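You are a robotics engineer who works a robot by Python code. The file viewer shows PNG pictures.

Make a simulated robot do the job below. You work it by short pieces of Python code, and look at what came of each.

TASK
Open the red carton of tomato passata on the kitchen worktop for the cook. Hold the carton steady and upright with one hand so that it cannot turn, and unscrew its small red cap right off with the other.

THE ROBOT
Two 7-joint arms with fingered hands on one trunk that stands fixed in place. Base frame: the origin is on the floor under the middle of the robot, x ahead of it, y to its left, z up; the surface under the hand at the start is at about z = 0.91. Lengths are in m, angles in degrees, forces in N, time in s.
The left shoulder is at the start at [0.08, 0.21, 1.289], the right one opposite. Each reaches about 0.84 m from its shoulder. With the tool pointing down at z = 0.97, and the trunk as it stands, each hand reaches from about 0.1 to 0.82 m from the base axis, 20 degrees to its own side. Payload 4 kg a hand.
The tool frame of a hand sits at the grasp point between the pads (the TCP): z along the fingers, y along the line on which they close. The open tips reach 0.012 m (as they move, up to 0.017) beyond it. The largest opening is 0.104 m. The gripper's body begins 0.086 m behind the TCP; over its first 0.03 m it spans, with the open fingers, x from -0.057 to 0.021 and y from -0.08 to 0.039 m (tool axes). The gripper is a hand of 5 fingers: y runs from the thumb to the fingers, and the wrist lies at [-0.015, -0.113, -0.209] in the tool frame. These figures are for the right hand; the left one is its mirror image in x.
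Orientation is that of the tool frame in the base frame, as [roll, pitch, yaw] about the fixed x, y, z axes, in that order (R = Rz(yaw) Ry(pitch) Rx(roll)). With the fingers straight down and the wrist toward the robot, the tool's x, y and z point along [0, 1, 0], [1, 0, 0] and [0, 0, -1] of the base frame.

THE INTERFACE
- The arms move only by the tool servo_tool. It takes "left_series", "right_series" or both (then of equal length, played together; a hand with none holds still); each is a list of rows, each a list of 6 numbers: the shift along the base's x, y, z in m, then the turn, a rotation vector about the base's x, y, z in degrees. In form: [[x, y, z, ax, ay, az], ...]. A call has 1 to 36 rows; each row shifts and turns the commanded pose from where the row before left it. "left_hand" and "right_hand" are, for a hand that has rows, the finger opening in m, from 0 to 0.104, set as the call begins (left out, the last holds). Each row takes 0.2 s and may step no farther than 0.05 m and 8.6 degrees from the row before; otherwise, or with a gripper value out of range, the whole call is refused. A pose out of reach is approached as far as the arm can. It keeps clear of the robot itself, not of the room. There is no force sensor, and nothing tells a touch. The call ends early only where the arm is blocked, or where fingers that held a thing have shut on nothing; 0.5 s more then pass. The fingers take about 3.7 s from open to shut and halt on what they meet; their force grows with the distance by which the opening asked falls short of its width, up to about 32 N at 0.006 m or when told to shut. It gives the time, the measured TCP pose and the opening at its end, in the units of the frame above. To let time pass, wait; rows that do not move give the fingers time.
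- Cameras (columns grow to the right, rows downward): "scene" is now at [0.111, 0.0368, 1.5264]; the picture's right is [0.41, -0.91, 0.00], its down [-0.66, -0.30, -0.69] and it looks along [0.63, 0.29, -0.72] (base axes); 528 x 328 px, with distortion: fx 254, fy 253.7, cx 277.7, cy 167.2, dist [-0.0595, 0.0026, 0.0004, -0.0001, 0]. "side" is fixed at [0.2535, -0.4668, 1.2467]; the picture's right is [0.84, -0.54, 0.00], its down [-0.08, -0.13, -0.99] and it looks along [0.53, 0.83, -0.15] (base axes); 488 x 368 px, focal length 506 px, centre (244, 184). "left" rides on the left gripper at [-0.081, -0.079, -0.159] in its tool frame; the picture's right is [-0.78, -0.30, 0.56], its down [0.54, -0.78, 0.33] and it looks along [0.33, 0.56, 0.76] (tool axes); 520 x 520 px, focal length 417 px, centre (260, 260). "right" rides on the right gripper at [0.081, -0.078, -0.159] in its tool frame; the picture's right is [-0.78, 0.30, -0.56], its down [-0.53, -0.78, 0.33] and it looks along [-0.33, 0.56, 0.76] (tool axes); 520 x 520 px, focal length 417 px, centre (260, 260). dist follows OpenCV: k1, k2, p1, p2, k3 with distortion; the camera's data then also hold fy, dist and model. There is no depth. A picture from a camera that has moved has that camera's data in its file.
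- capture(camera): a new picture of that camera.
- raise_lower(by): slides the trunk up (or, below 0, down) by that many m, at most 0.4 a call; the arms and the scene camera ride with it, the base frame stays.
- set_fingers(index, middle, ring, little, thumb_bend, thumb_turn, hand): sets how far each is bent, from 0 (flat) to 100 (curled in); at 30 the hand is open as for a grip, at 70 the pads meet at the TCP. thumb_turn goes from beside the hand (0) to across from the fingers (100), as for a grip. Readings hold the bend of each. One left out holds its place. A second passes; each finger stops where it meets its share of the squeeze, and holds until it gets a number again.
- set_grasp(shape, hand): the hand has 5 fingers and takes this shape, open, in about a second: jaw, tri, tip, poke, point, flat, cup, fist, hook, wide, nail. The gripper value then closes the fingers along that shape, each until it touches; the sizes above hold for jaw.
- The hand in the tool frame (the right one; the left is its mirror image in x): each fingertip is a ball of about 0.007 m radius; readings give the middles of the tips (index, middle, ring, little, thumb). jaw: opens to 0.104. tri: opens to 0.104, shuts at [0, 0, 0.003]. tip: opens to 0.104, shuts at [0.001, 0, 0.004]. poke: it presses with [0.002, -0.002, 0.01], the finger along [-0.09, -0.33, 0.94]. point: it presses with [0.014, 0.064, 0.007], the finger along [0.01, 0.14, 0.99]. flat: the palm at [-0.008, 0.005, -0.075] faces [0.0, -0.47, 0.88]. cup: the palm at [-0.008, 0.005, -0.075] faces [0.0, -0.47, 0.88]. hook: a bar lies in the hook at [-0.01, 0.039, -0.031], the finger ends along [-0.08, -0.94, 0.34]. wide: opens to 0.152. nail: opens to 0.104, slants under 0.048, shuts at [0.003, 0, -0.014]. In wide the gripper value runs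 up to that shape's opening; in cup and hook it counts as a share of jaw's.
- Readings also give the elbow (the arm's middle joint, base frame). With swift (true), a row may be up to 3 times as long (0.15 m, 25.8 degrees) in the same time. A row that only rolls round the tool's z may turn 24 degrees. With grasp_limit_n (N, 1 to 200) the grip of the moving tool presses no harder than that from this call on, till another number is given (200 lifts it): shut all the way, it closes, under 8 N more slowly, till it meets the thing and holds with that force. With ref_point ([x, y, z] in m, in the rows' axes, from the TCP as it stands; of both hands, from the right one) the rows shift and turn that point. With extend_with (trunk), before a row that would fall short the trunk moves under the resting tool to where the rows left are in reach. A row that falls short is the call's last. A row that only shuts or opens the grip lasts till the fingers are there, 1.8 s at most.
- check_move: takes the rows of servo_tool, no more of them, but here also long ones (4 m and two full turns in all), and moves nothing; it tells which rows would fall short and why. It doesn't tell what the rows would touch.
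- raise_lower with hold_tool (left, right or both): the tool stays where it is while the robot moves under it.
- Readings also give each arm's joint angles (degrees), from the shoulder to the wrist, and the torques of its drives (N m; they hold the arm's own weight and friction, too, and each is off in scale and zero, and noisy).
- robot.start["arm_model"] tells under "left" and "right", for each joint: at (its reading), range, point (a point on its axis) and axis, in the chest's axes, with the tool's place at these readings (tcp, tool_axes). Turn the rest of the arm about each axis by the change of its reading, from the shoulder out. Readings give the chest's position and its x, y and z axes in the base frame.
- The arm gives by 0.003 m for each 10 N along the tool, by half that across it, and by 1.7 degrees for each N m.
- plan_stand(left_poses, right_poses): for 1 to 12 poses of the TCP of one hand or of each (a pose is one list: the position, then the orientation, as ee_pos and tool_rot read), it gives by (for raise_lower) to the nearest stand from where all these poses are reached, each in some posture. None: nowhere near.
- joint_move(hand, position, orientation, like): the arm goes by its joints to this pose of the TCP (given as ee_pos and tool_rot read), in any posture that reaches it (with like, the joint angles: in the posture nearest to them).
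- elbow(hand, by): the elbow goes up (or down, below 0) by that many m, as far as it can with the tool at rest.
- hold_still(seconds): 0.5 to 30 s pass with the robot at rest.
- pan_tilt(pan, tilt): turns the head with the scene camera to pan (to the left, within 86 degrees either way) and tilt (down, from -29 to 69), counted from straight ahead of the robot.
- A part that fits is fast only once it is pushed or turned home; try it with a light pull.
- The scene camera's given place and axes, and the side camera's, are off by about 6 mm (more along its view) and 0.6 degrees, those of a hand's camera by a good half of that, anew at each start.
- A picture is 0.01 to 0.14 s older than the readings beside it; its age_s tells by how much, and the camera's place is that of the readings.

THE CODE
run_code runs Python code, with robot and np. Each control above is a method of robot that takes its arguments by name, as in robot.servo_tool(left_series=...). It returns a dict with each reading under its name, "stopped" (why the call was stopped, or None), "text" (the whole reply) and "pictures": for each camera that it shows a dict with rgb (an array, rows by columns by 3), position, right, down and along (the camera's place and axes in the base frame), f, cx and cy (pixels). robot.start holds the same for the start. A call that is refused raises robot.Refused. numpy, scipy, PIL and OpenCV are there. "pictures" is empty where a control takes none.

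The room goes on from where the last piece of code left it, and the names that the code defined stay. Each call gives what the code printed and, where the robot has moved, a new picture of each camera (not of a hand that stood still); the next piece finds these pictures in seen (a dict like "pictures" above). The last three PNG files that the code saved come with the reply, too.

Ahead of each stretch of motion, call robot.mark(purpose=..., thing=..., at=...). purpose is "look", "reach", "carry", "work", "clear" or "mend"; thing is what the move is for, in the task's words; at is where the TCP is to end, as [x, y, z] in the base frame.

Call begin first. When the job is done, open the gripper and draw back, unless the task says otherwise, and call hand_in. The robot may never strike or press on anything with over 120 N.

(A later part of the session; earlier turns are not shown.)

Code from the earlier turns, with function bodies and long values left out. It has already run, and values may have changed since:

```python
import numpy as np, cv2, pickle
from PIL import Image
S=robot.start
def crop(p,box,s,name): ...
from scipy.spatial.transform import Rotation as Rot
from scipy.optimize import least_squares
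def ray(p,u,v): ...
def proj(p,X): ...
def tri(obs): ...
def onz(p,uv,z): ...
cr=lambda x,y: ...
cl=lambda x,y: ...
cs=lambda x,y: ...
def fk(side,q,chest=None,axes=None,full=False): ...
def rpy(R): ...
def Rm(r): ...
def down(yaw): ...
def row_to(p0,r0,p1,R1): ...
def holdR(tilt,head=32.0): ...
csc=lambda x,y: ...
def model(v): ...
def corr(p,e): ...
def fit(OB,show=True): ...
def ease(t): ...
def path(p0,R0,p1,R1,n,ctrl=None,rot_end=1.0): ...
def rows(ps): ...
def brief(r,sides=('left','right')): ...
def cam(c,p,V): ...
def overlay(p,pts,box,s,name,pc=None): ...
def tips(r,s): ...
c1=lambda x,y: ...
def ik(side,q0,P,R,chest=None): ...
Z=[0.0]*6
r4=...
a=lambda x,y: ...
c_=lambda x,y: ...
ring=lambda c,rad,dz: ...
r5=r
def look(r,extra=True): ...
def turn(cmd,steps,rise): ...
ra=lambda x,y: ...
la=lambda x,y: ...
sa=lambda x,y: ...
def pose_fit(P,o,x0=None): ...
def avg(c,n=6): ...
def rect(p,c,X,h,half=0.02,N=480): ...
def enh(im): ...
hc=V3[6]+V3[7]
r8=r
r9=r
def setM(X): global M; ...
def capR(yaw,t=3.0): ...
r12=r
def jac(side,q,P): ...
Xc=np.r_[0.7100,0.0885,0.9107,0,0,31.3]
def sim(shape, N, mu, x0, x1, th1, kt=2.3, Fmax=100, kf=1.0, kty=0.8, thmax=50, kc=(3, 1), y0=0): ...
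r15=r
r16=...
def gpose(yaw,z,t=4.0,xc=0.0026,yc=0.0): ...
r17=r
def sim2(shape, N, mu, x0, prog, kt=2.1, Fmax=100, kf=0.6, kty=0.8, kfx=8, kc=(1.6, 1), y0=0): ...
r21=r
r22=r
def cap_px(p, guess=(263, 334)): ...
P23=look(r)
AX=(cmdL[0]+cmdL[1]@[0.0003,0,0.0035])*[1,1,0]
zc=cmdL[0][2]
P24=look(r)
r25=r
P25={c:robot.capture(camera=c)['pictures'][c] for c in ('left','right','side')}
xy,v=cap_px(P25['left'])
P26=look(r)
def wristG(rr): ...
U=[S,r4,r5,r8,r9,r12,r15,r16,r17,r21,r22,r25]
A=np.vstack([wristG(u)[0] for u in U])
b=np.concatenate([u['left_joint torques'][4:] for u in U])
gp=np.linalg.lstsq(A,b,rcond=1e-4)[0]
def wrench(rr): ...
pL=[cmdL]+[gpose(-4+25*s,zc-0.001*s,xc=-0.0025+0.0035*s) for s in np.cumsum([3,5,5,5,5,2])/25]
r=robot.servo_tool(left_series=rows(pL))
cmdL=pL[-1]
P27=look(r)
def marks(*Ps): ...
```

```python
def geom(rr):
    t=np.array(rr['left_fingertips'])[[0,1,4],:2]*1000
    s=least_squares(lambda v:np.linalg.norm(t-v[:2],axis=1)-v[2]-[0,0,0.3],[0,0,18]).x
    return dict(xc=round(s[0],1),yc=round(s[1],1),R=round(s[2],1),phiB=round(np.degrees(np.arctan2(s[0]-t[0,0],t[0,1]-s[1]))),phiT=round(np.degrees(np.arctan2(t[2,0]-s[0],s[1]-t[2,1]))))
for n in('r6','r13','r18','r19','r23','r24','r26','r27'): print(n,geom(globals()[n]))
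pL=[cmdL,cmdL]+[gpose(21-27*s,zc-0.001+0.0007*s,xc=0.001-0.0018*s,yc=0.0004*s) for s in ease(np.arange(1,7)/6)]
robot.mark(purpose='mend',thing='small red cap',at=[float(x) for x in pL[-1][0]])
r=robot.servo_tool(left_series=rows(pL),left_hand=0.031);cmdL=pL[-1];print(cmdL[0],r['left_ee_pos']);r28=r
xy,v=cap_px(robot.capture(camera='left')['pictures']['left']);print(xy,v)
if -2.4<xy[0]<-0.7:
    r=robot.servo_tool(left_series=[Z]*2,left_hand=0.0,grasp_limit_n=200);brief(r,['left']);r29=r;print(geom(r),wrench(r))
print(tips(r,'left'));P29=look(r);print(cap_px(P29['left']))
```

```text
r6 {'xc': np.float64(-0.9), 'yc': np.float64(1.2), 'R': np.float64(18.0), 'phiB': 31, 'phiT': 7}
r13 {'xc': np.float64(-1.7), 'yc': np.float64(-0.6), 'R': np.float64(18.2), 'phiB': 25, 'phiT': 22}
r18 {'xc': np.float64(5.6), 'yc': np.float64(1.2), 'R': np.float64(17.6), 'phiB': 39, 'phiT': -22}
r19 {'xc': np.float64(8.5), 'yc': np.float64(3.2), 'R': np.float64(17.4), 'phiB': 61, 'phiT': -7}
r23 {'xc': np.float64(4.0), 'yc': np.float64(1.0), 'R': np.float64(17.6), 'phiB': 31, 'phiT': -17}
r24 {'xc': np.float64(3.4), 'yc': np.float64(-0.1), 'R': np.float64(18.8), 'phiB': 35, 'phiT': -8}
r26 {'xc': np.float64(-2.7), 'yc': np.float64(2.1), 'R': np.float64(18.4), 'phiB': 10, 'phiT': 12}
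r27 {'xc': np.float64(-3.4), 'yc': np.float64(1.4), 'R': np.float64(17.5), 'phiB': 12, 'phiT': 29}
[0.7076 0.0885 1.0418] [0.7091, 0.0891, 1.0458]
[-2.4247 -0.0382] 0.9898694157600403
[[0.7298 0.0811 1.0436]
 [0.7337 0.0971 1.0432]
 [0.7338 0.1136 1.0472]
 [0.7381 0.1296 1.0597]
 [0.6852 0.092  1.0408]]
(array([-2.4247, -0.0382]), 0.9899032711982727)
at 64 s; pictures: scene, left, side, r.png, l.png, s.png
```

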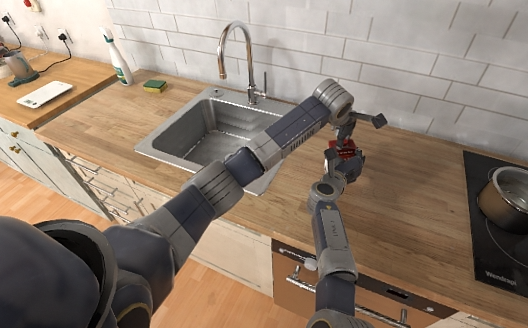

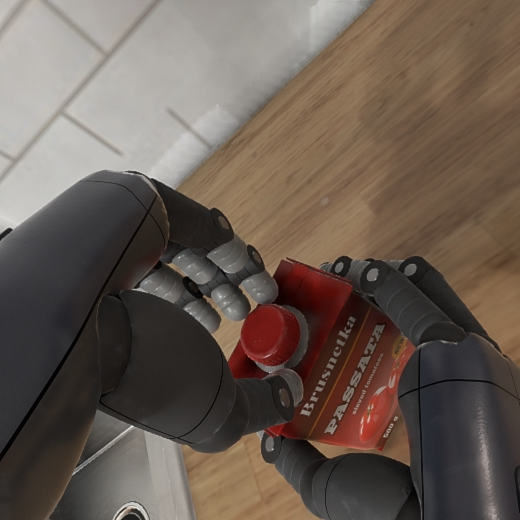

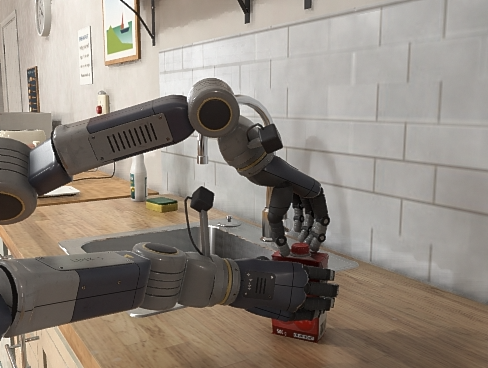

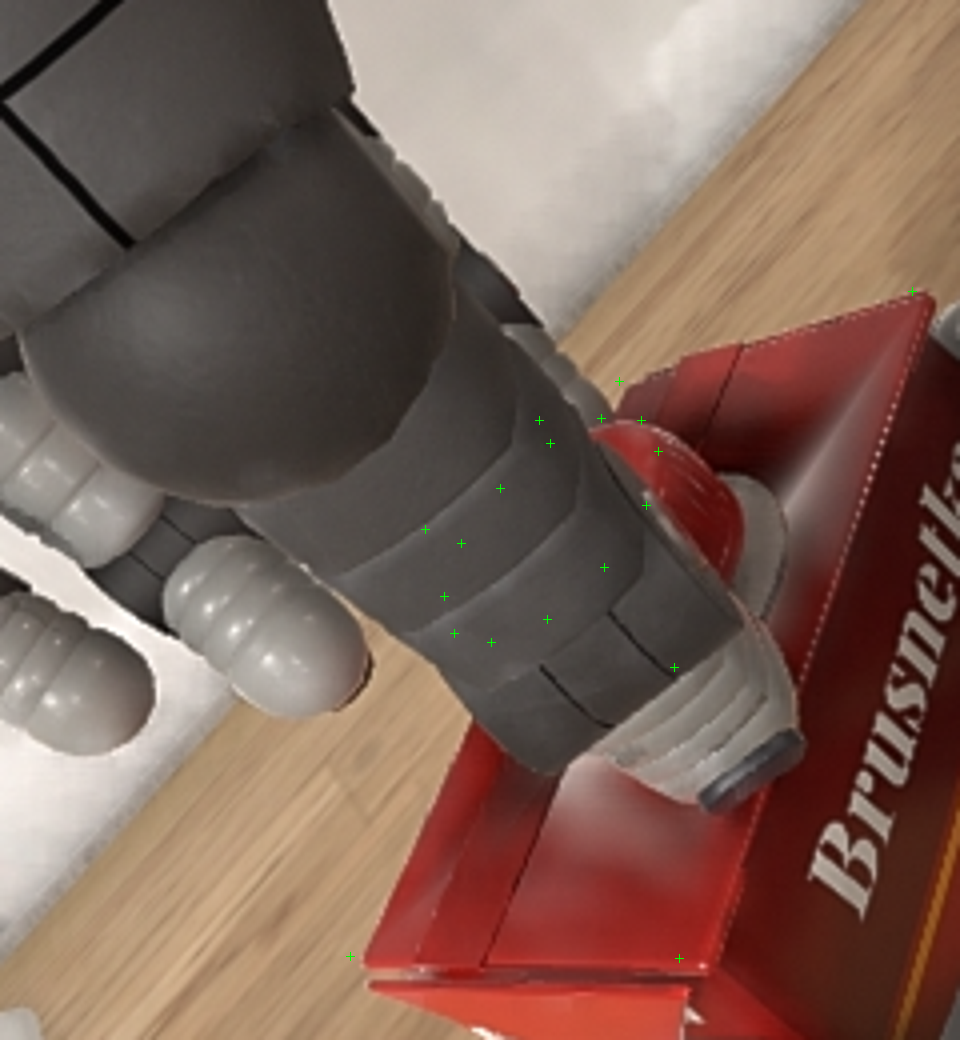

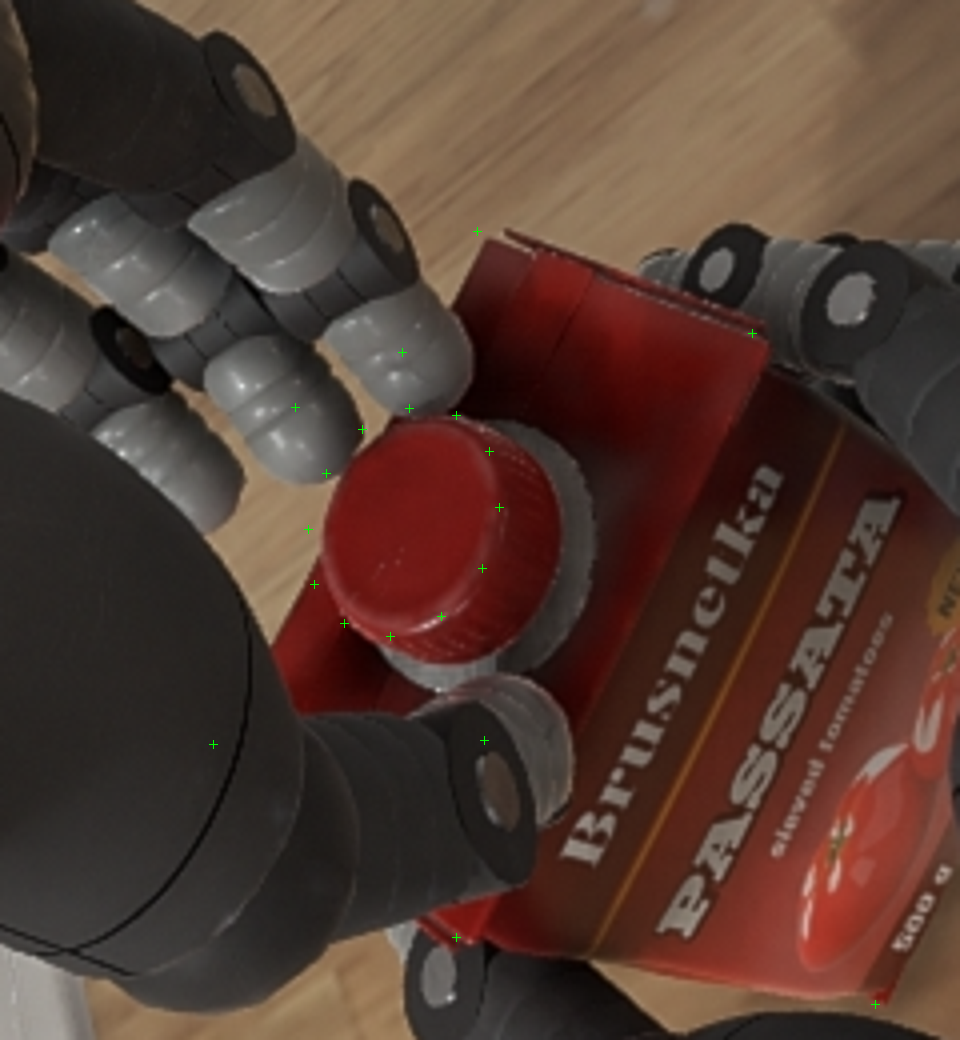

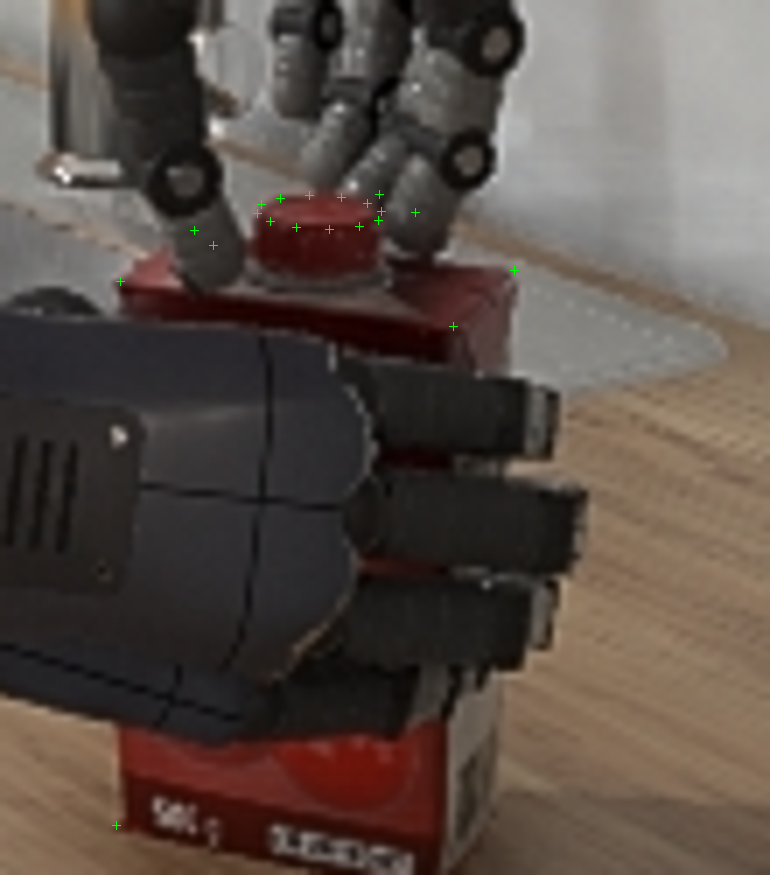

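```python
robot.mark(purpose='work',thing='small red cap',at=[0.709,0.088,1.044])
zc=cmdL[0][2]-0.0006
r=robot.servo_tool(left_series=[[0,0,-0.0006,0,0,0]]+[Z]*4,left_hand=0.0,grasp_limit_n=200);cmdL=(cmdL[0]+[0,0,-0.0006],cmdL[1]);brief(r,['left']);r29=r;g=geom(r);print(g,wrench(r))
xy,v=cap_px(robot.capture(camera='left')['pictures']['left']);print(xy)
if 6<=g['phiB']-g['phiT']<=32:
    pL=[cmdL]+[gpose(-6+25*s,zc-0.0007*s,xc=-0.0008+0.0022*s,yc=0.0004) for s in np.cumsum([3,5,5,5,5,2])/25]
    r=robot.servo_tool(left_series=rows(pL));cmdL=pL[-1];print(cmdL[0]);brief(r);r30=r;print(geom(r),wrench(r))
print(tips(r,'left'));P30=look(r);print(cap_px(P30['left']));marks(P29,P30)
```

```text
stopped: None t 65.9 chest [0.0042, 0.001, 1.2889]
  left ee_pos [0.7077, 0.0904, 1.0433]
  left tool_rot [175.8, 0.2, 84.0]
  left gripper_width 0.0157
  left bend [61.0, 64.0, 67.0, 67.0, 63.0, 100.0]
  left fingertips [[-0.0091, 0.0189, 0.004], [0.0113, 0.0159, 0.0027], [0.0266, 0.0117, -0.0001], [0.0418, 0.0129, -0.0121], [0.0013, -0.0154, 0.0022]]
  left joint angles [9.7, 64.3, -46.4, 56.8, 26.5, -68.3, 24.4]
  left joint torques [-0.45, 22.13, 3.36, 6.32, -0.39, 1.21, 0.15]
  left elbow [0.3384, 0.2695, 1.1481]
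{'xc': np.float64(-1.1), 'yc': np.float64(2.8), 'R': np.float64(18.0), 'phiB': 27, 'phiT': 7} [-1.19  1.26 -0.08  0.1 ]
[-2.7136  1.8822]
[0.708  0.0861 1.0405]
stopped: None t 67.5 chest [0.0044, 0.0007, 1.2889]
  left ee_pos [0.7069, 0.0875, 1.044]
  left tool_rot [176.1, 0.0, 108.7]
  left gripper_width 0.014
  left bend [62.0, 63.0, 67.0, 67.0, 64.0, 100.0]
  left fingertips [[-0.0101, 0.0166, 0.0038], [0.0112, 0.0153, 0.0036], [0.0266, 0.0117, -0.0001], [0.0418, 0.0129, -0.0121], [0.0039, -0.0137, 0.0021]]
  left joint angles [1.8, 66.6, -46.8, 51.7, 11.3, -78.7, 52.2]
  left joint torques [0.1, 23.71, 3.33, 6.32, -1.0, 1.01, 0.22]
  left elbow [0.3482, 0.2315, 1.1571]
  right ee_pos [0.7157, 0.0921, 0.9965]
  right tool_rot [179.5, -73.1, 31.4]
  right gripper_width 0.0654
  right bend [44.0, 43.0, 44.0, 48.0, 47.0, 99.0]
  right fingertips [[0.0057, 0.0412, 0.0039], [-0.0108, 0.0423, 0.0035], [-0.0274, 0.0422, 0.0], [-0.0424, 0.0377, -0.0119], [0.0012, -0.0412, 0.0033]]
  right joint angles [-52.1, 49.2, 46.8, 39.2, -115.8, -31.0, 167.9]
  right joint torques [-1.18, 11.41, -1.37, 4.66, -0.26, 0.36, -0.08]
  right elbow [0.2034, -0.0301, 1.0837]
{'xc': np.float64(-0.2), 'yc': np.float64(2.9), 'R': np.float64(16.8), 'phiB': 36, 'phiT': 14} [-1.85  1.79 -0.53  0.16]
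[[0.7261 0.0833 1.0413]
 [0.718  0.1031 1.0414]
 [0.7094 0.1164 1.0449]
 [0.7049 0.131  1.0569]
 [0.6928 0.0869 1.041 ]]
(array([-1.7909,  2.1258]), 0.9451440572738647)
at 68 s; pictures: scene, left, side, l.png, s.png, m.png
```

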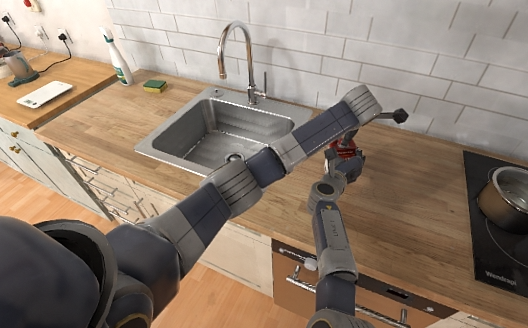

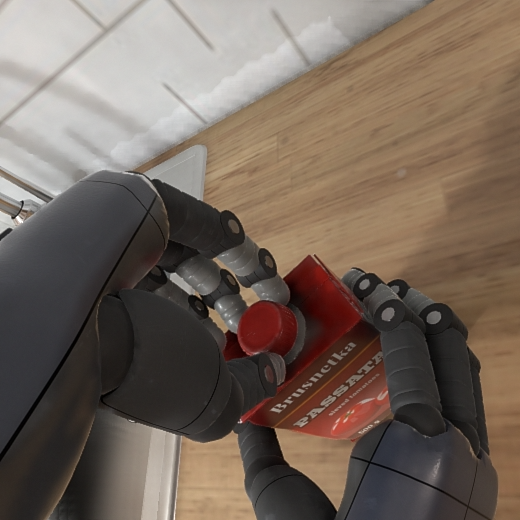

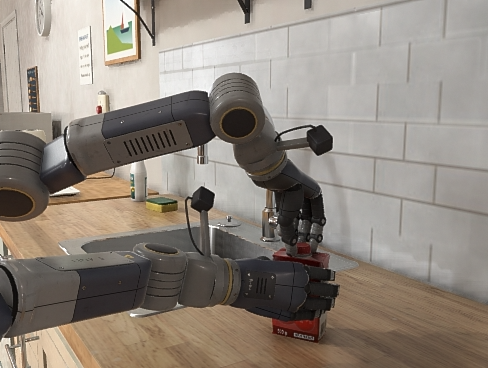

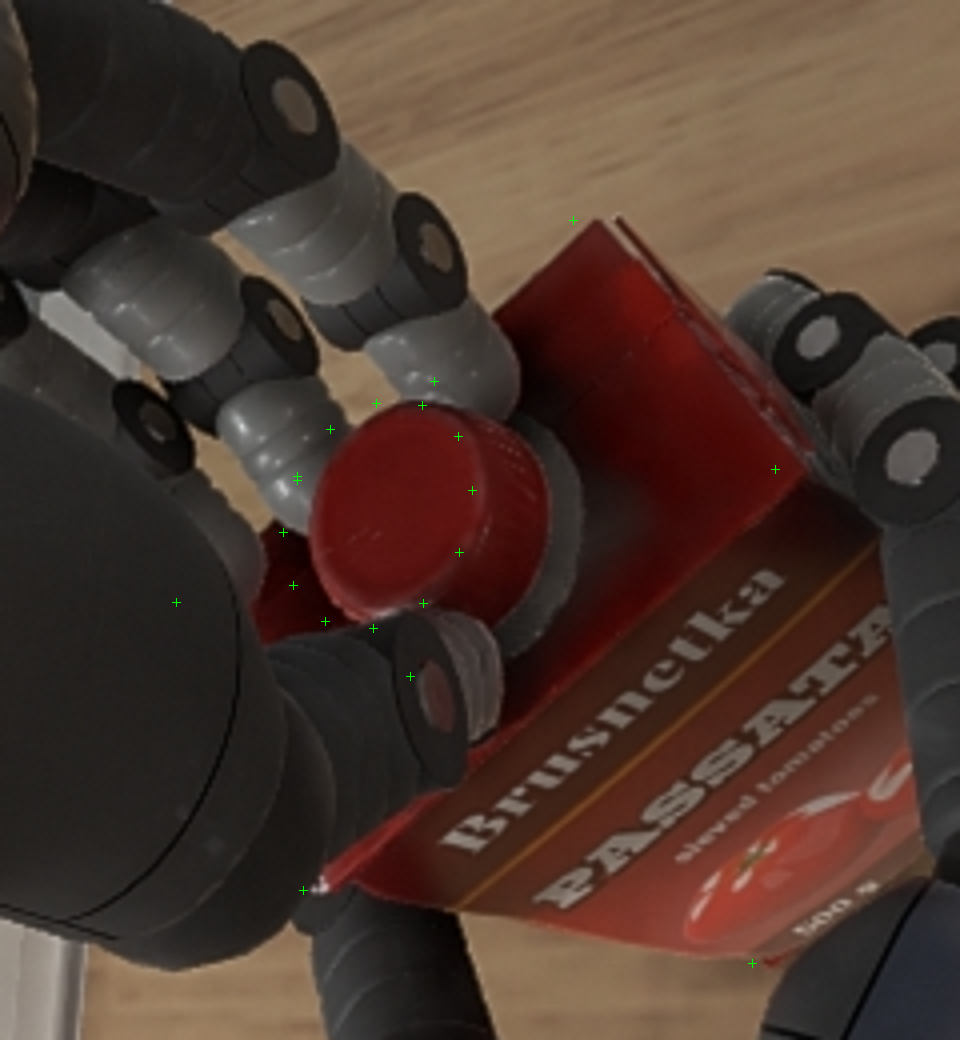

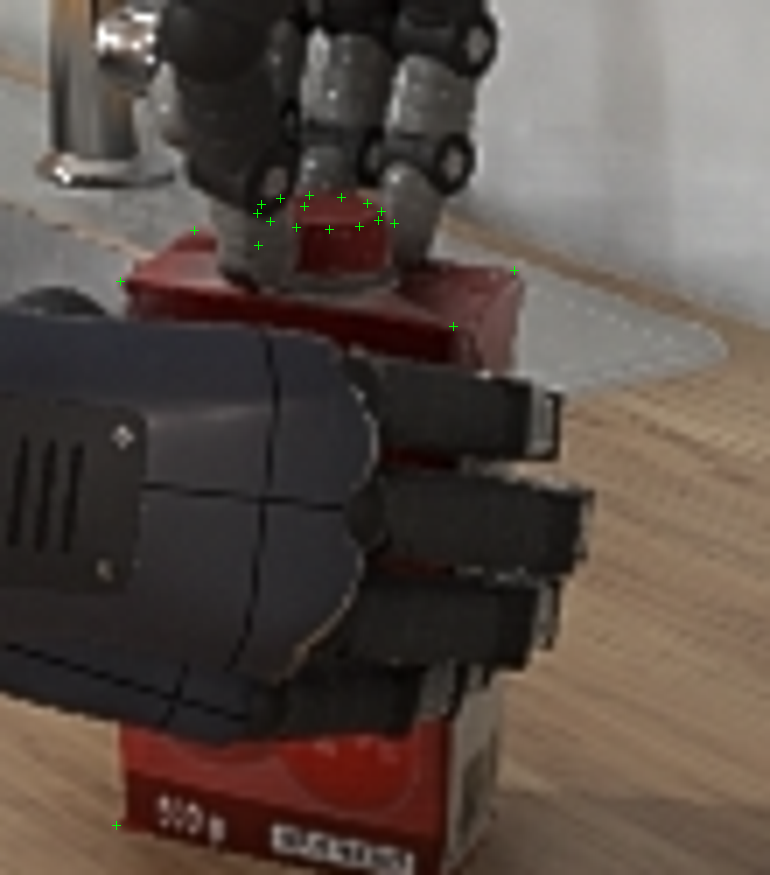

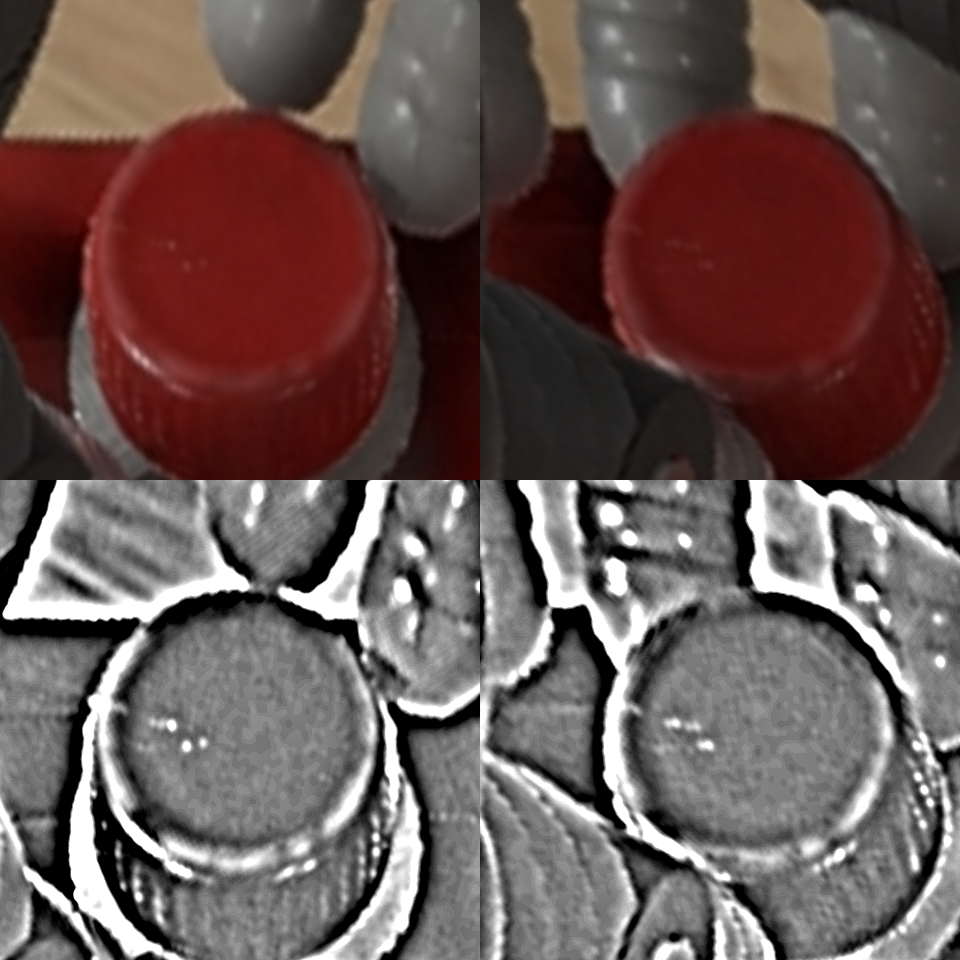

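```python
z1=cmdL[0][2]
pL=[cmdL]+[gpose(19+18*s,z1-0.0005*s,xc=0.0014+0.001*s,yc=0.0004+0.0008*s) for s in np.cumsum([4,6,5,3])/18]
r=robot.servo_tool(left_series=rows(pL));cmdL=pL[-1];print(cmdL[0]);brief(r);r31=r;print(geom(r),wrench(r))
print(tips(r,'left'));P31=look(r);print(cap_px(P31['left']));marks(P30,P31)
```

```text
[0.7084 0.0849 1.04  ]
stopped: None t 68.8 chest [0.0031, 0.0016, 1.2888]
  left ee_pos [0.7082, 0.0853, 1.0435]
  left tool_rot [175.8, -0.2, 126.1]
  left gripper_width 0.0137
  left bend [62.0, 63.0, 67.0, 67.0, 64.0, 100.0]
  left fingertips [[-0.0101, 0.0166, 0.0038], [0.0109, 0.0167, 0.0038], [0.0266, 0.0117, -0.0001], [0.0418, 0.0129, -0.0121], [0.008, -0.0133, 0.0011]]
  left joint angles [-5.3, 71.1, -47.6, 40.8, 6.3, -85.2, 68.9]
  left joint torques [-0.87, 22.77, 2.07, 5.84, -0.23, 0.94, 0.42]
  left elbow [0.3617, 0.1989, 1.1779]
  right ee_pos [0.7149, 0.0906, 0.9965]
  right tool_rot [-179.9, -73.2, 31.4]
  right gripper_width 0.0654
  right bend [44.0, 43.0, 43.0, 48.0, 47.0, 100.0]
  right fingertips [[0.0057, 0.0412, 0.0039], [-0.0108, 0.0423, 0.0035], [-0.0282, 0.0428, -0.0005], [-0.0418, 0.0391, -0.0119], [0.0001, -0.0414, 0.003]]
  right joint angles [-52.1, 48.9, 47.0, 39.6, -115.5, -30.1, 167.5]
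  right joint torques [-1.75, 11.68, -1.87, 3.95, -0.27, 0.47, -0.08]
  right elbow [0.2015, -0.0295, 1.0819]
{'xc': np.float64(0.5), 'yc': np.float64(2.7), 'R': np.float64(17.4), 'phiB': 37, 'phiT': 25} [-5.1   0.28 -5.09  0.35]
[[0.7277 0.0871 1.0409]
 [0.7155 0.1041 1.041 ]
 [0.702  0.1137 1.0445]
 [0.6933 0.1261 1.0567]
 [0.6928 0.084  1.0415]]
(array([-0.3436,  1.7464]), 0.9454622864723206)
at 69 s; pictures: scene, left, side, l.png, s.png, m.png
```

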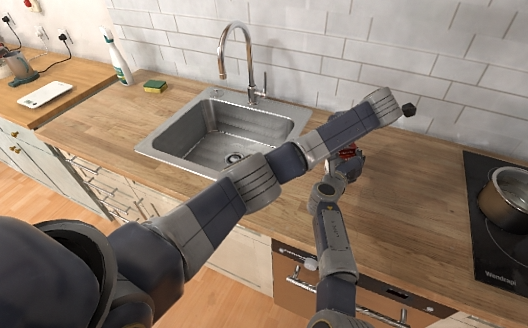

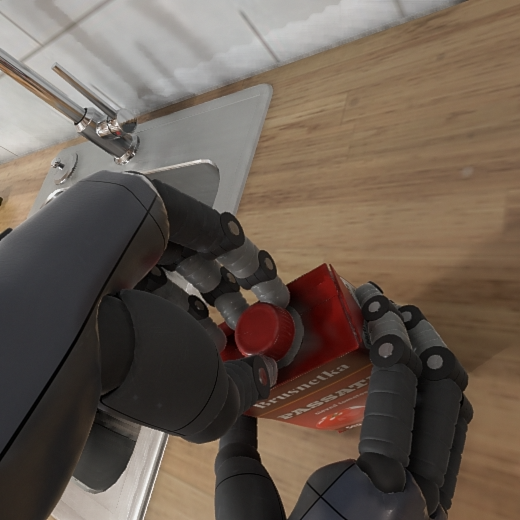

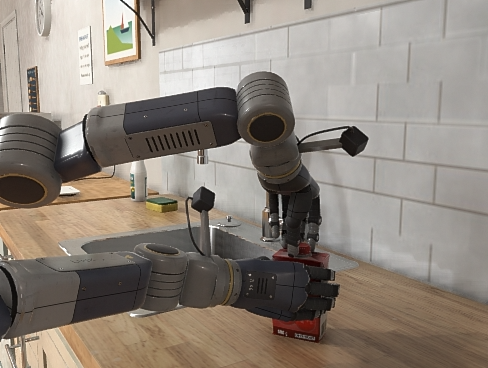

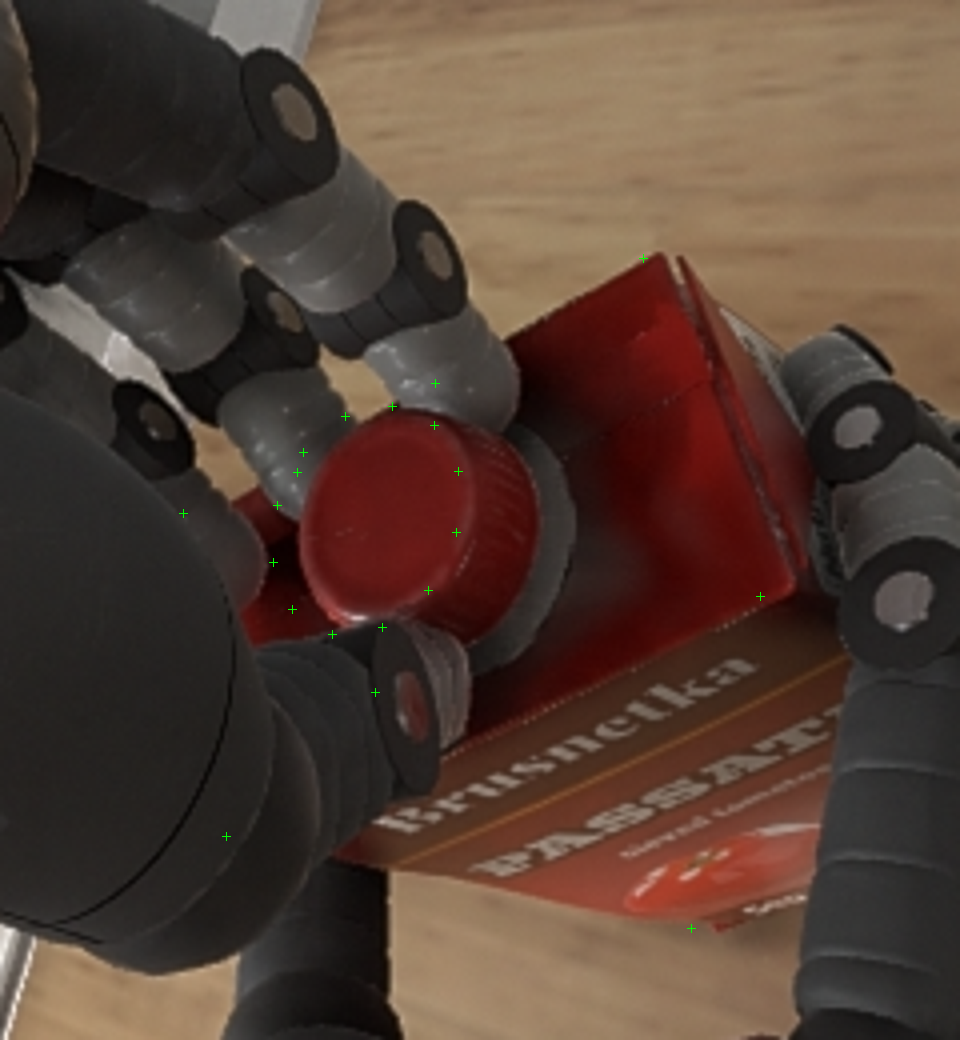

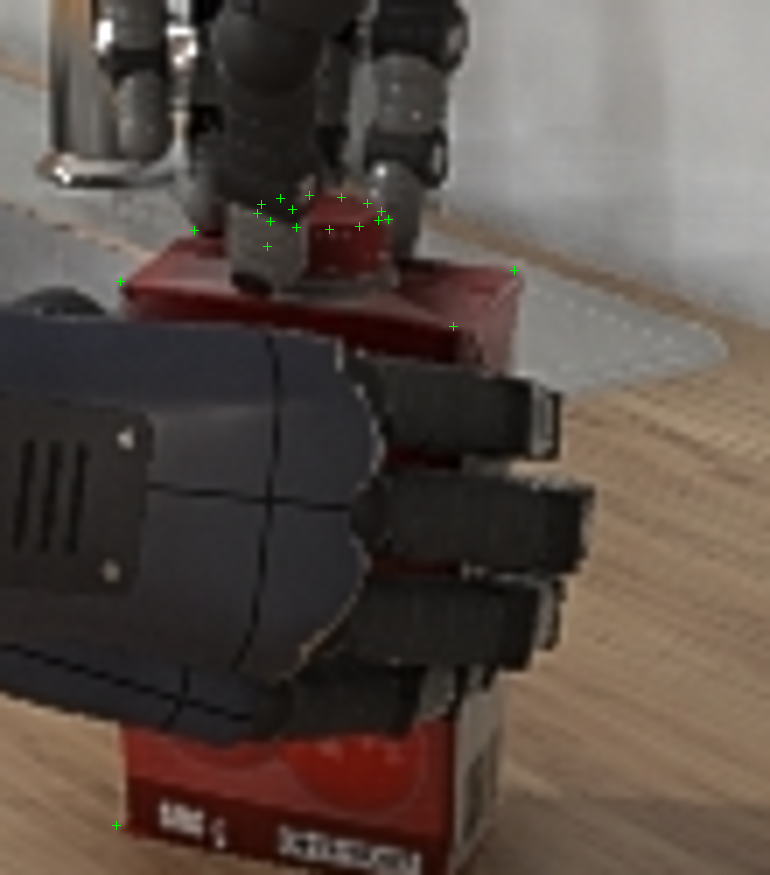

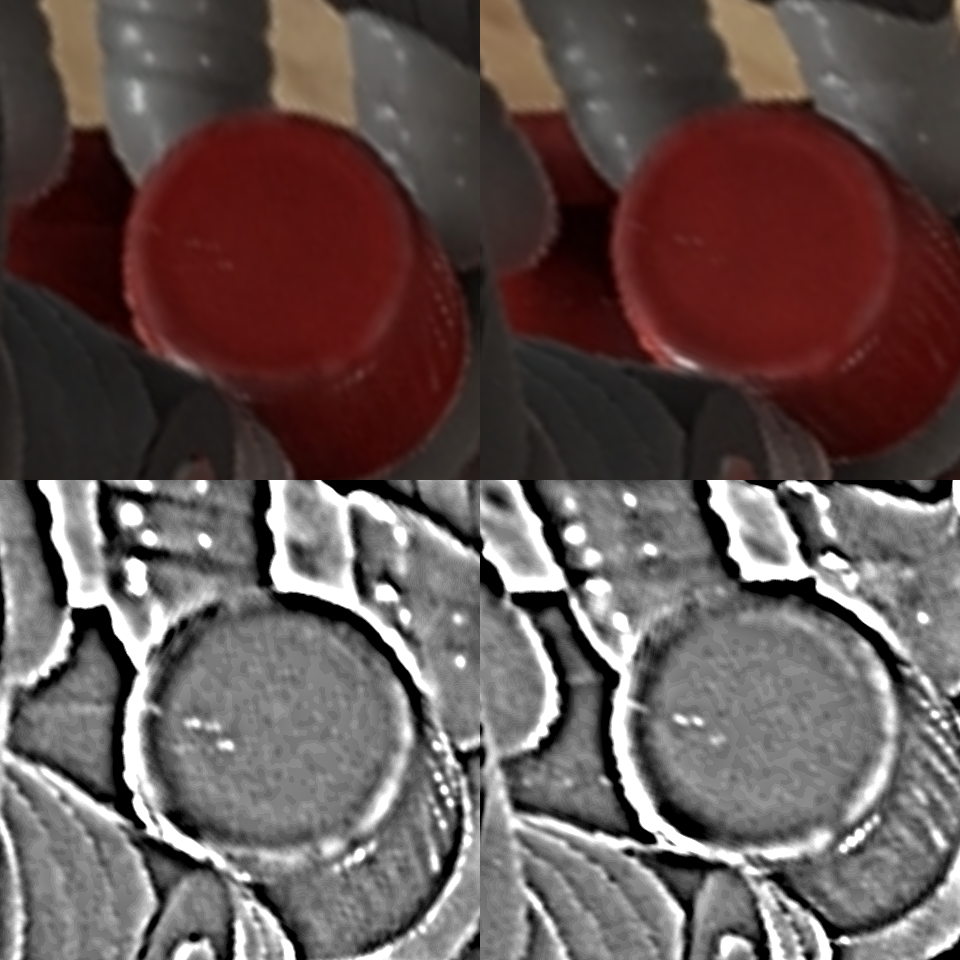

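```python
z1=cmdL[0][2]
pL=[cmdL]+[gpose(37+14*s,z1-0.0002*s,xc=0.0024+0.0012*s,yc=0.0012) for s in np.cumsum([3,5,4,2])/14]
r=robot.servo_tool(left_series=rows(pL));cmdL=pL[-1];print(cmdL[0]);brief(r);r32=r;print(geom(r),wrench(r))
print(tips(r,'left'));P32=look(r);print(cap_px(P32['left']));marks(P31,P32)
```

```text
[0.71   0.0842 1.0398]
stopped: None t 70.1 chest [0.003, 0.0017, 1.2887]
  left ee_pos [0.7098, 0.0843, 1.0422]
  left tool_rot [175.6, -0.1, 140.2]
  left gripper_width 0.0127
  left bend [63.0, 64.0, 67.0, 67.0, 64.0, 100.0]
  left fingertips [[-0.0091, 0.0148, 0.0037], [0.0121, 0.0161, 0.0044], [0.0266, 0.0117, -0.0001], [0.0418, 0.0129, -0.0121], [0.0113, -0.0117, 0.0013]]
  left joint angles [-12.9, 76.6, -46.2, 25.3, 3.8, -87.4, 80.4]
  left joint torques [-1.03, 25.73, 1.76, 6.07, -0.55, 0.82, 0.52]
  left elbow [0.3636, 0.1599, 1.2046]
  right ee_pos [0.7153, 0.0904, 0.9966]
  right tool_rot [179.9, -73.2, 31.6]
  right gripper_width 0.0655
  right bend [44.0, 43.0, 43.0, 48.0, 47.0, 100.0]
  right fingertips [[0.0057, 0.0412, 0.0039], [-0.0108, 0.0423, 0.0035], [-0.0282, 0.0428, -0.0005], [-0.0418, 0.0391, -0.0119], [0.0001, -0.0414, 0.003]]
  right joint angles [-52.0, 48.9, 47.0, 39.6, -115.5, -30.0, 167.5]
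  right joint torques [-2.04, 11.67, -1.89, 3.86, -0.25, 0.5, -0.09]
  right elbow [0.2015, -0.0295, 1.0819]
{'xc': np.float64(2.3), 'yc': np.float64(2.7), 'R': np.float64(16.6), 'phiB': 43, 'phiT': 32} [-5.09 -0.91 -2.98  0.48]
[[0.7264 0.09   1.0396]
 [0.711  0.1046 1.0391]
 [0.6968 0.1103 1.0432]
 [0.6853 0.1202 1.0553]
 [0.6937 0.0826 1.04  ]]
(array([-0.2218,  1.4232]), 0.9433811902999878)
at 70 s; pictures: scene, left, side, l.png, s.png, m.png
```

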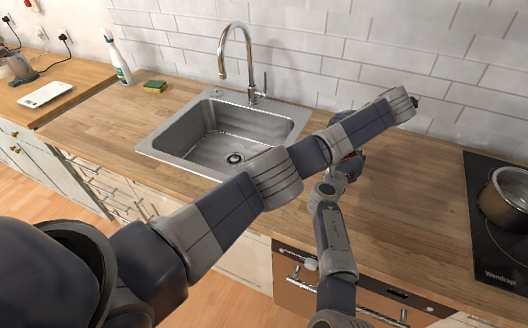

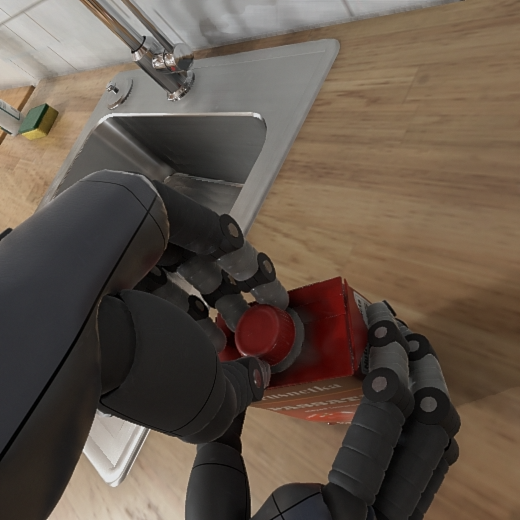

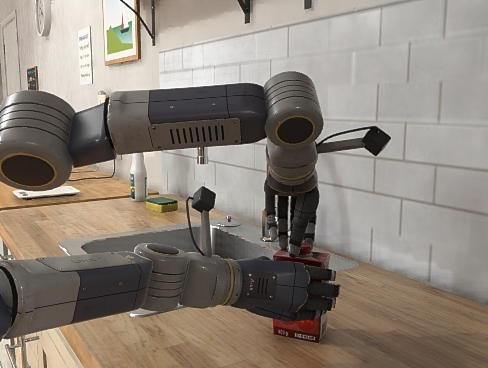

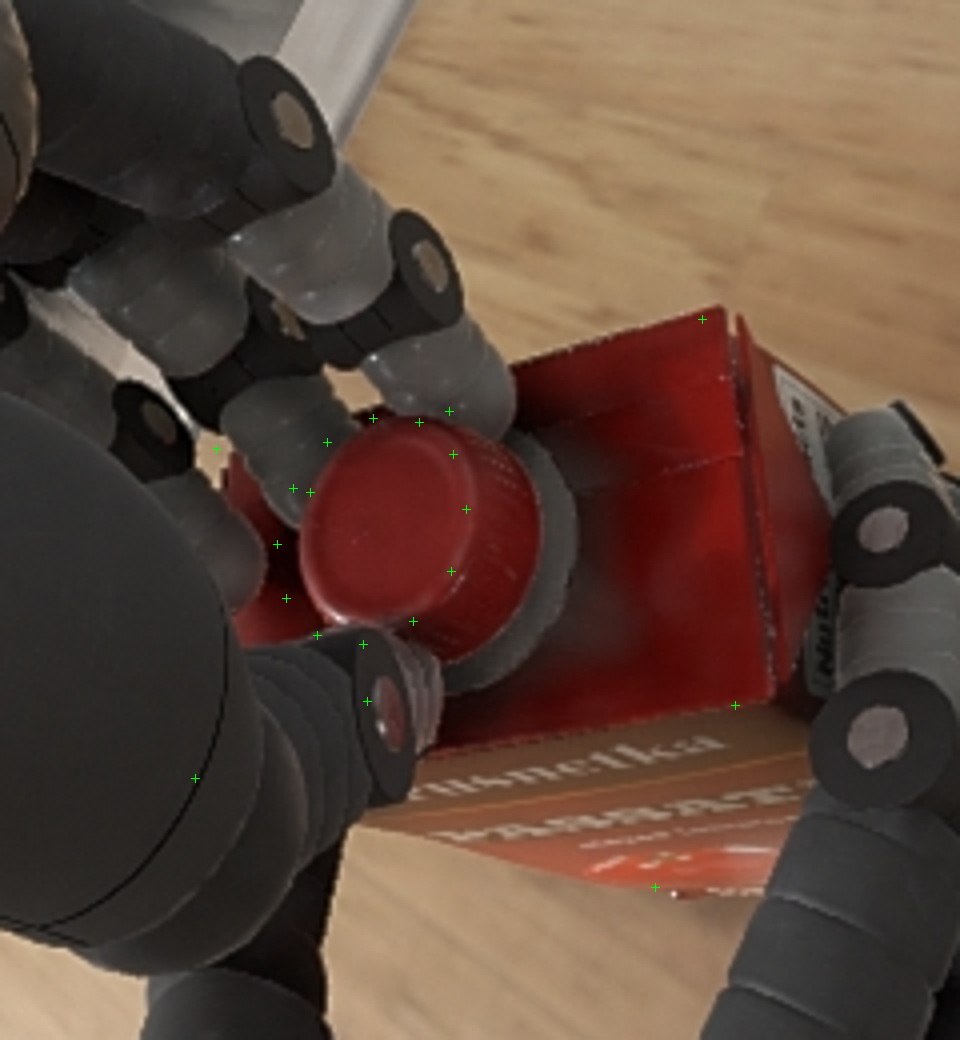

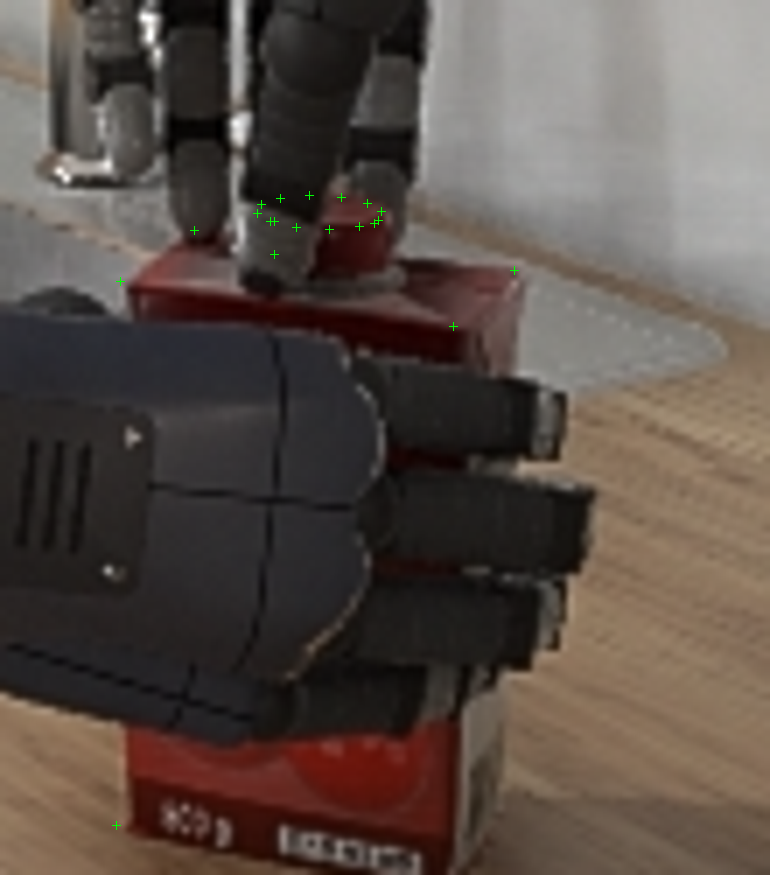

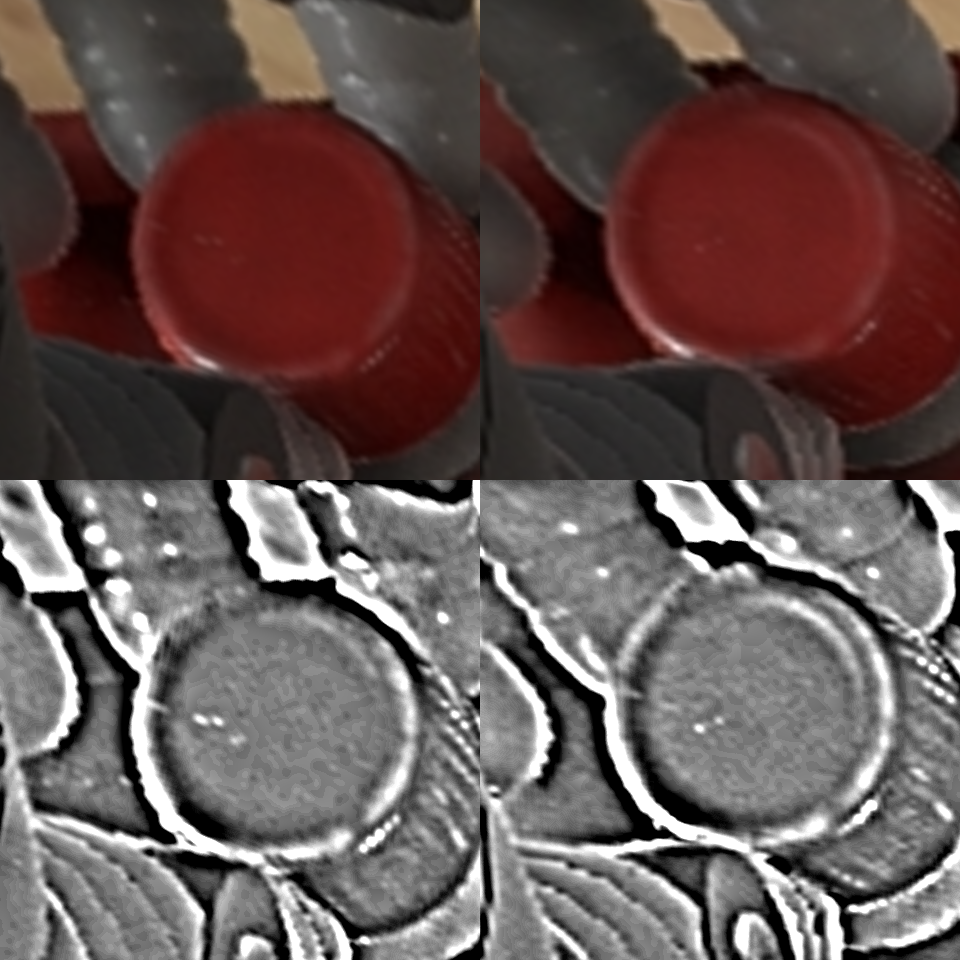

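```python
z1=cmdL[0][2]
def seg(dy): return [cmdL]+[gpose(51+dy*s,z1,xc=0.0036+0.0032*min(1,s*1.2),yc=0.0012+0.0005*s) for s in np.cumsum([3,4,3,2])/12]
for dy in(16,14,12,10):
    t=robot.check_move(left_series=rows(seg(dy)))['text'].split('\n')[0];q=r32['left_joint angles']
    for p,R in seg(dy): q=ik('left',q,p+[0.0005,0,0.002],R,r32['chest position'])
    print(dy,t[:90],q.round(0))
```

```text
16 left hand would fall short: row 3 (row 3: joint 4 at its end (1 is at the shoulder); short [-25.  88. -47.  -7.   7. -82.  91.]
14 left hand would fall short: row 3 (row 3: joint 4 at its end (1 is at the shoulder); short [-25.  88. -46.  -6.   5. -82.  90.]
12 every row is in reach [-26.  89. -45.  -9.   5. -79.  89.]
10 every row is in reach [-24.  87. -46.  -4.   5. -80.  88.]
at 70 s; pictures: scene, side
```

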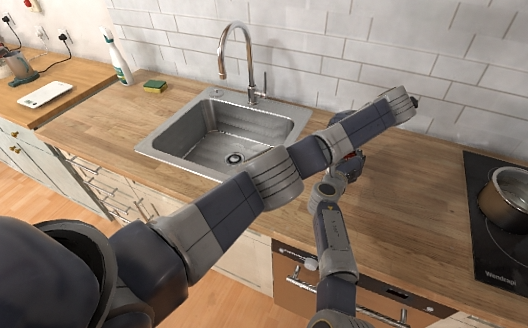

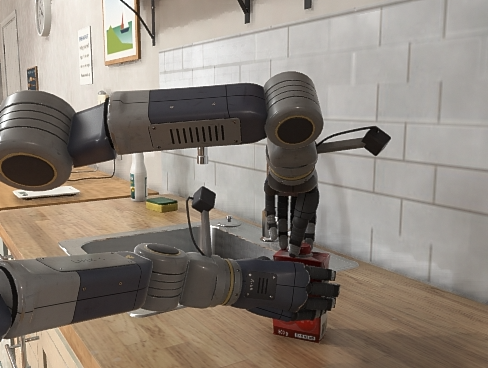

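```python
def gpose2(yaw,z,roll=0,t=4.0,xc=0,yc=0):
    R=capR(yaw,t)@Rot.from_euler('y',-roll,degrees=True).as_matrix();p=AX-R@[xc,yc,0.0035];p[2]=z;return p,R
pL=[cmdL]+[gpose2(51+12*s,z1,roll=3*s,xc=0.0036+0.0032*min(1,s*1.2),yc=0.0012+0.0003*s) for s in np.cumsum([3,4,3,2])/12]
assert pL[-1][1][2,0]<0
t=robot.check_move(left_series=rows(pL))['text'].split('\n')[0];q=r32['left_joint angles']
for p,R in pL: q=ik('left',q,p+[0.0005,0,0.002],R,r32['chest position'])
print(t,q.round(0))
if 'every' in t and q[3]>9:
    r=robot.servo_tool(left_series=rows(pL));cmdL=pL[-1];print(cmdL[0]);brief(r);r33=r;print(geom(r),wrench(r))
    print(tips(r,'left'));P33=look(r);print(cap_px(P33['left']));marks(P32,P33)
```

```text
every row is in reach [-23.  86. -45.  -2.   4. -80.  91.]
at 70 s; pictures: scene, side
```

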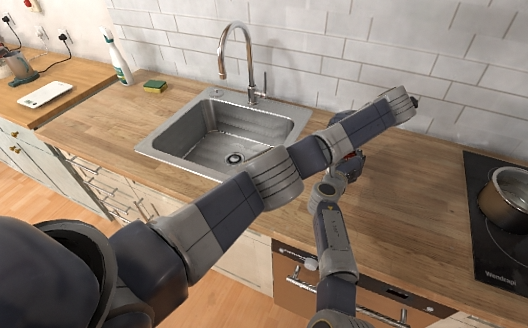

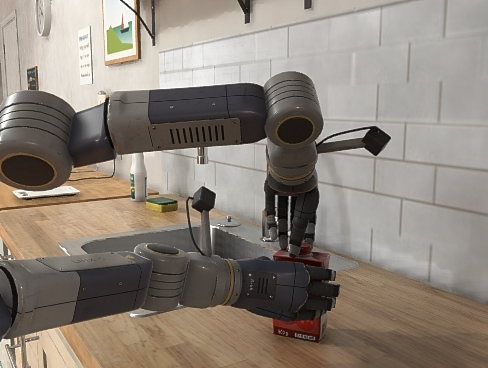

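```python
q0=r32['left_joint angles'];Pf,Rf,pts=fk('left',q0,r32['chest position'],full=True);off=Pf-cmdL[0];print(off,np.linalg.norm(pts[5]-pts[1]),Rf.T@(pts[5]-Pf))
for dy,roll in((12,0),(12,3),(10,3),(10,4),(12,5),(8,3)):
    pp=[cmdL]+[gpose2(51+dy*s,z1,roll=roll*s,xc=0.0036+0.0032*min(1,s*1.2),yc=0.0012+0.0003*s) for s in np.cumsum([3,4,3,2])/12]
    q=q0
    for p,R in pp: q=ik('left',q,p+off,R@cmdL[1].T@Rf,r32['chest position'])
    print(dy,roll,q.round(0),np.linalg.norm(p+off+R@cmdL[1].T@(pts[5]-Pf)-pts[1]))
```

```text
[-0.0028  0.0003  0.0039] 0.5766836423585562 [ 0.015  -0.1135 -0.2092]
12 0 [-25.  88. -46.  -7.   5. -80.  89.] 0.606133272111883
12 3 [-20.  82. -45.   9.   3. -85.  91.] 0.595229919356298
10 3 [-18.  81. -45.  14.   3. -86.  90.] 0.5907566550447731
10 4 [-16.  79. -45.  17.   3. -87.  91.] 0.5871604215327912
12 5 [-17.  79. -45.  17.   3. -87.  93.] 0.5880234417336899
8 3 [-16.  79. -45.  18.   3. -87.  88.] 0.5863298873990296
at 70 s; pictures: none, as the robot has not moved
```

```python
pL=[cmdL]+[gpose2(51+11*s,z1+0.0002*s,roll=4*s,xc=0.0036+0.0032*min(1,s*1.2),yc=0.0012+0.0003*s) for s in np.cumsum([3,4,3,2])/12]
robot.mark(purpose='work',thing='small red cap',at=[float(x) for x in pL[-1][0]])
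r=robot.servo_tool(left_series=rows(pL));cmdL=pL[-1];print(cmdL[0]);brief(r);r33=r;print(geom(r),wrench(r))
print(tips(r,'left'));P33=look(r);print(cap_px(P33['left']));marks(P32,P33)
```

```text
[0.7131 0.083  1.04  ]
stopped: None t 71.3 chest [0.0034, 0.0015, 1.2887]
  left ee_pos [0.7151, 0.0828, 1.0434]
  left tool_rot [175.8, 3.9, 151.1]
  left gripper_width 0.0129
  left bend [67.0, 64.0, 67.0, 67.0, 64.0, 100.0]
  left fingertips [[-0.007, 0.0136, 0.003], [0.0116, 0.016, 0.0022], [0.0266, 0.0117, -0.0001], [0.0418, 0.0129, -0.0121], [0.0171, -0.0112, -0.0007]]
  left joint angles [-17.6, 80.5, -44.9, 13.8, 2.8, -86.2, 91.2]
  left joint torques [-1.08, 26.41, 0.57, 7.01, -0.54, 0.62, 0.53]
  left elbow [0.3666, 0.1336, 1.2251]
  right ee_pos [0.7154, 0.0901, 0.9963]
  right tool_rot [179.9, -73.2, 31.6]
  right gripper_width 0.0638
  right bend [43.0, 43.0, 43.0, 48.0, 48.0, 99.0]
  right fingertips [[0.0059, 0.0423, 0.0044], [-0.0108, 0.0423, 0.0035], [-0.0265, 0.0433, 0.0001], [-0.0418, 0.0391, -0.0119], [0.0001, -0.0414, 0.003]]
  right joint angles [-52.1, 48.9, 47.0, 39.7, -115.5, -29.9, 167.4]
  right joint torques [-2.19, 11.5, -1.88, 3.96, -0.29, 0.37, -0.05]
  right elbow [0.2015, -0.0295, 1.0819]
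{'xc': np.float64(4.1), 'yc': np.float64(0.5), 'R': np.float64(17.2), 'phiB': 40, 'phiT': 48} [-4.43 -2.09 -2.77  0.54]
[[0.728  0.0914 1.0419]
 [0.7128 0.1025 1.0416]
 [0.6974 0.1059 1.0425]
 [0.6836 0.1139 1.0535]
 [0.6947 0.0812 1.0421]]
(array([3.6767, 0.6925]), 0.9255295991897583)
at 71 s; pictures: scene, left, side, l.png, s.png, m.png
```

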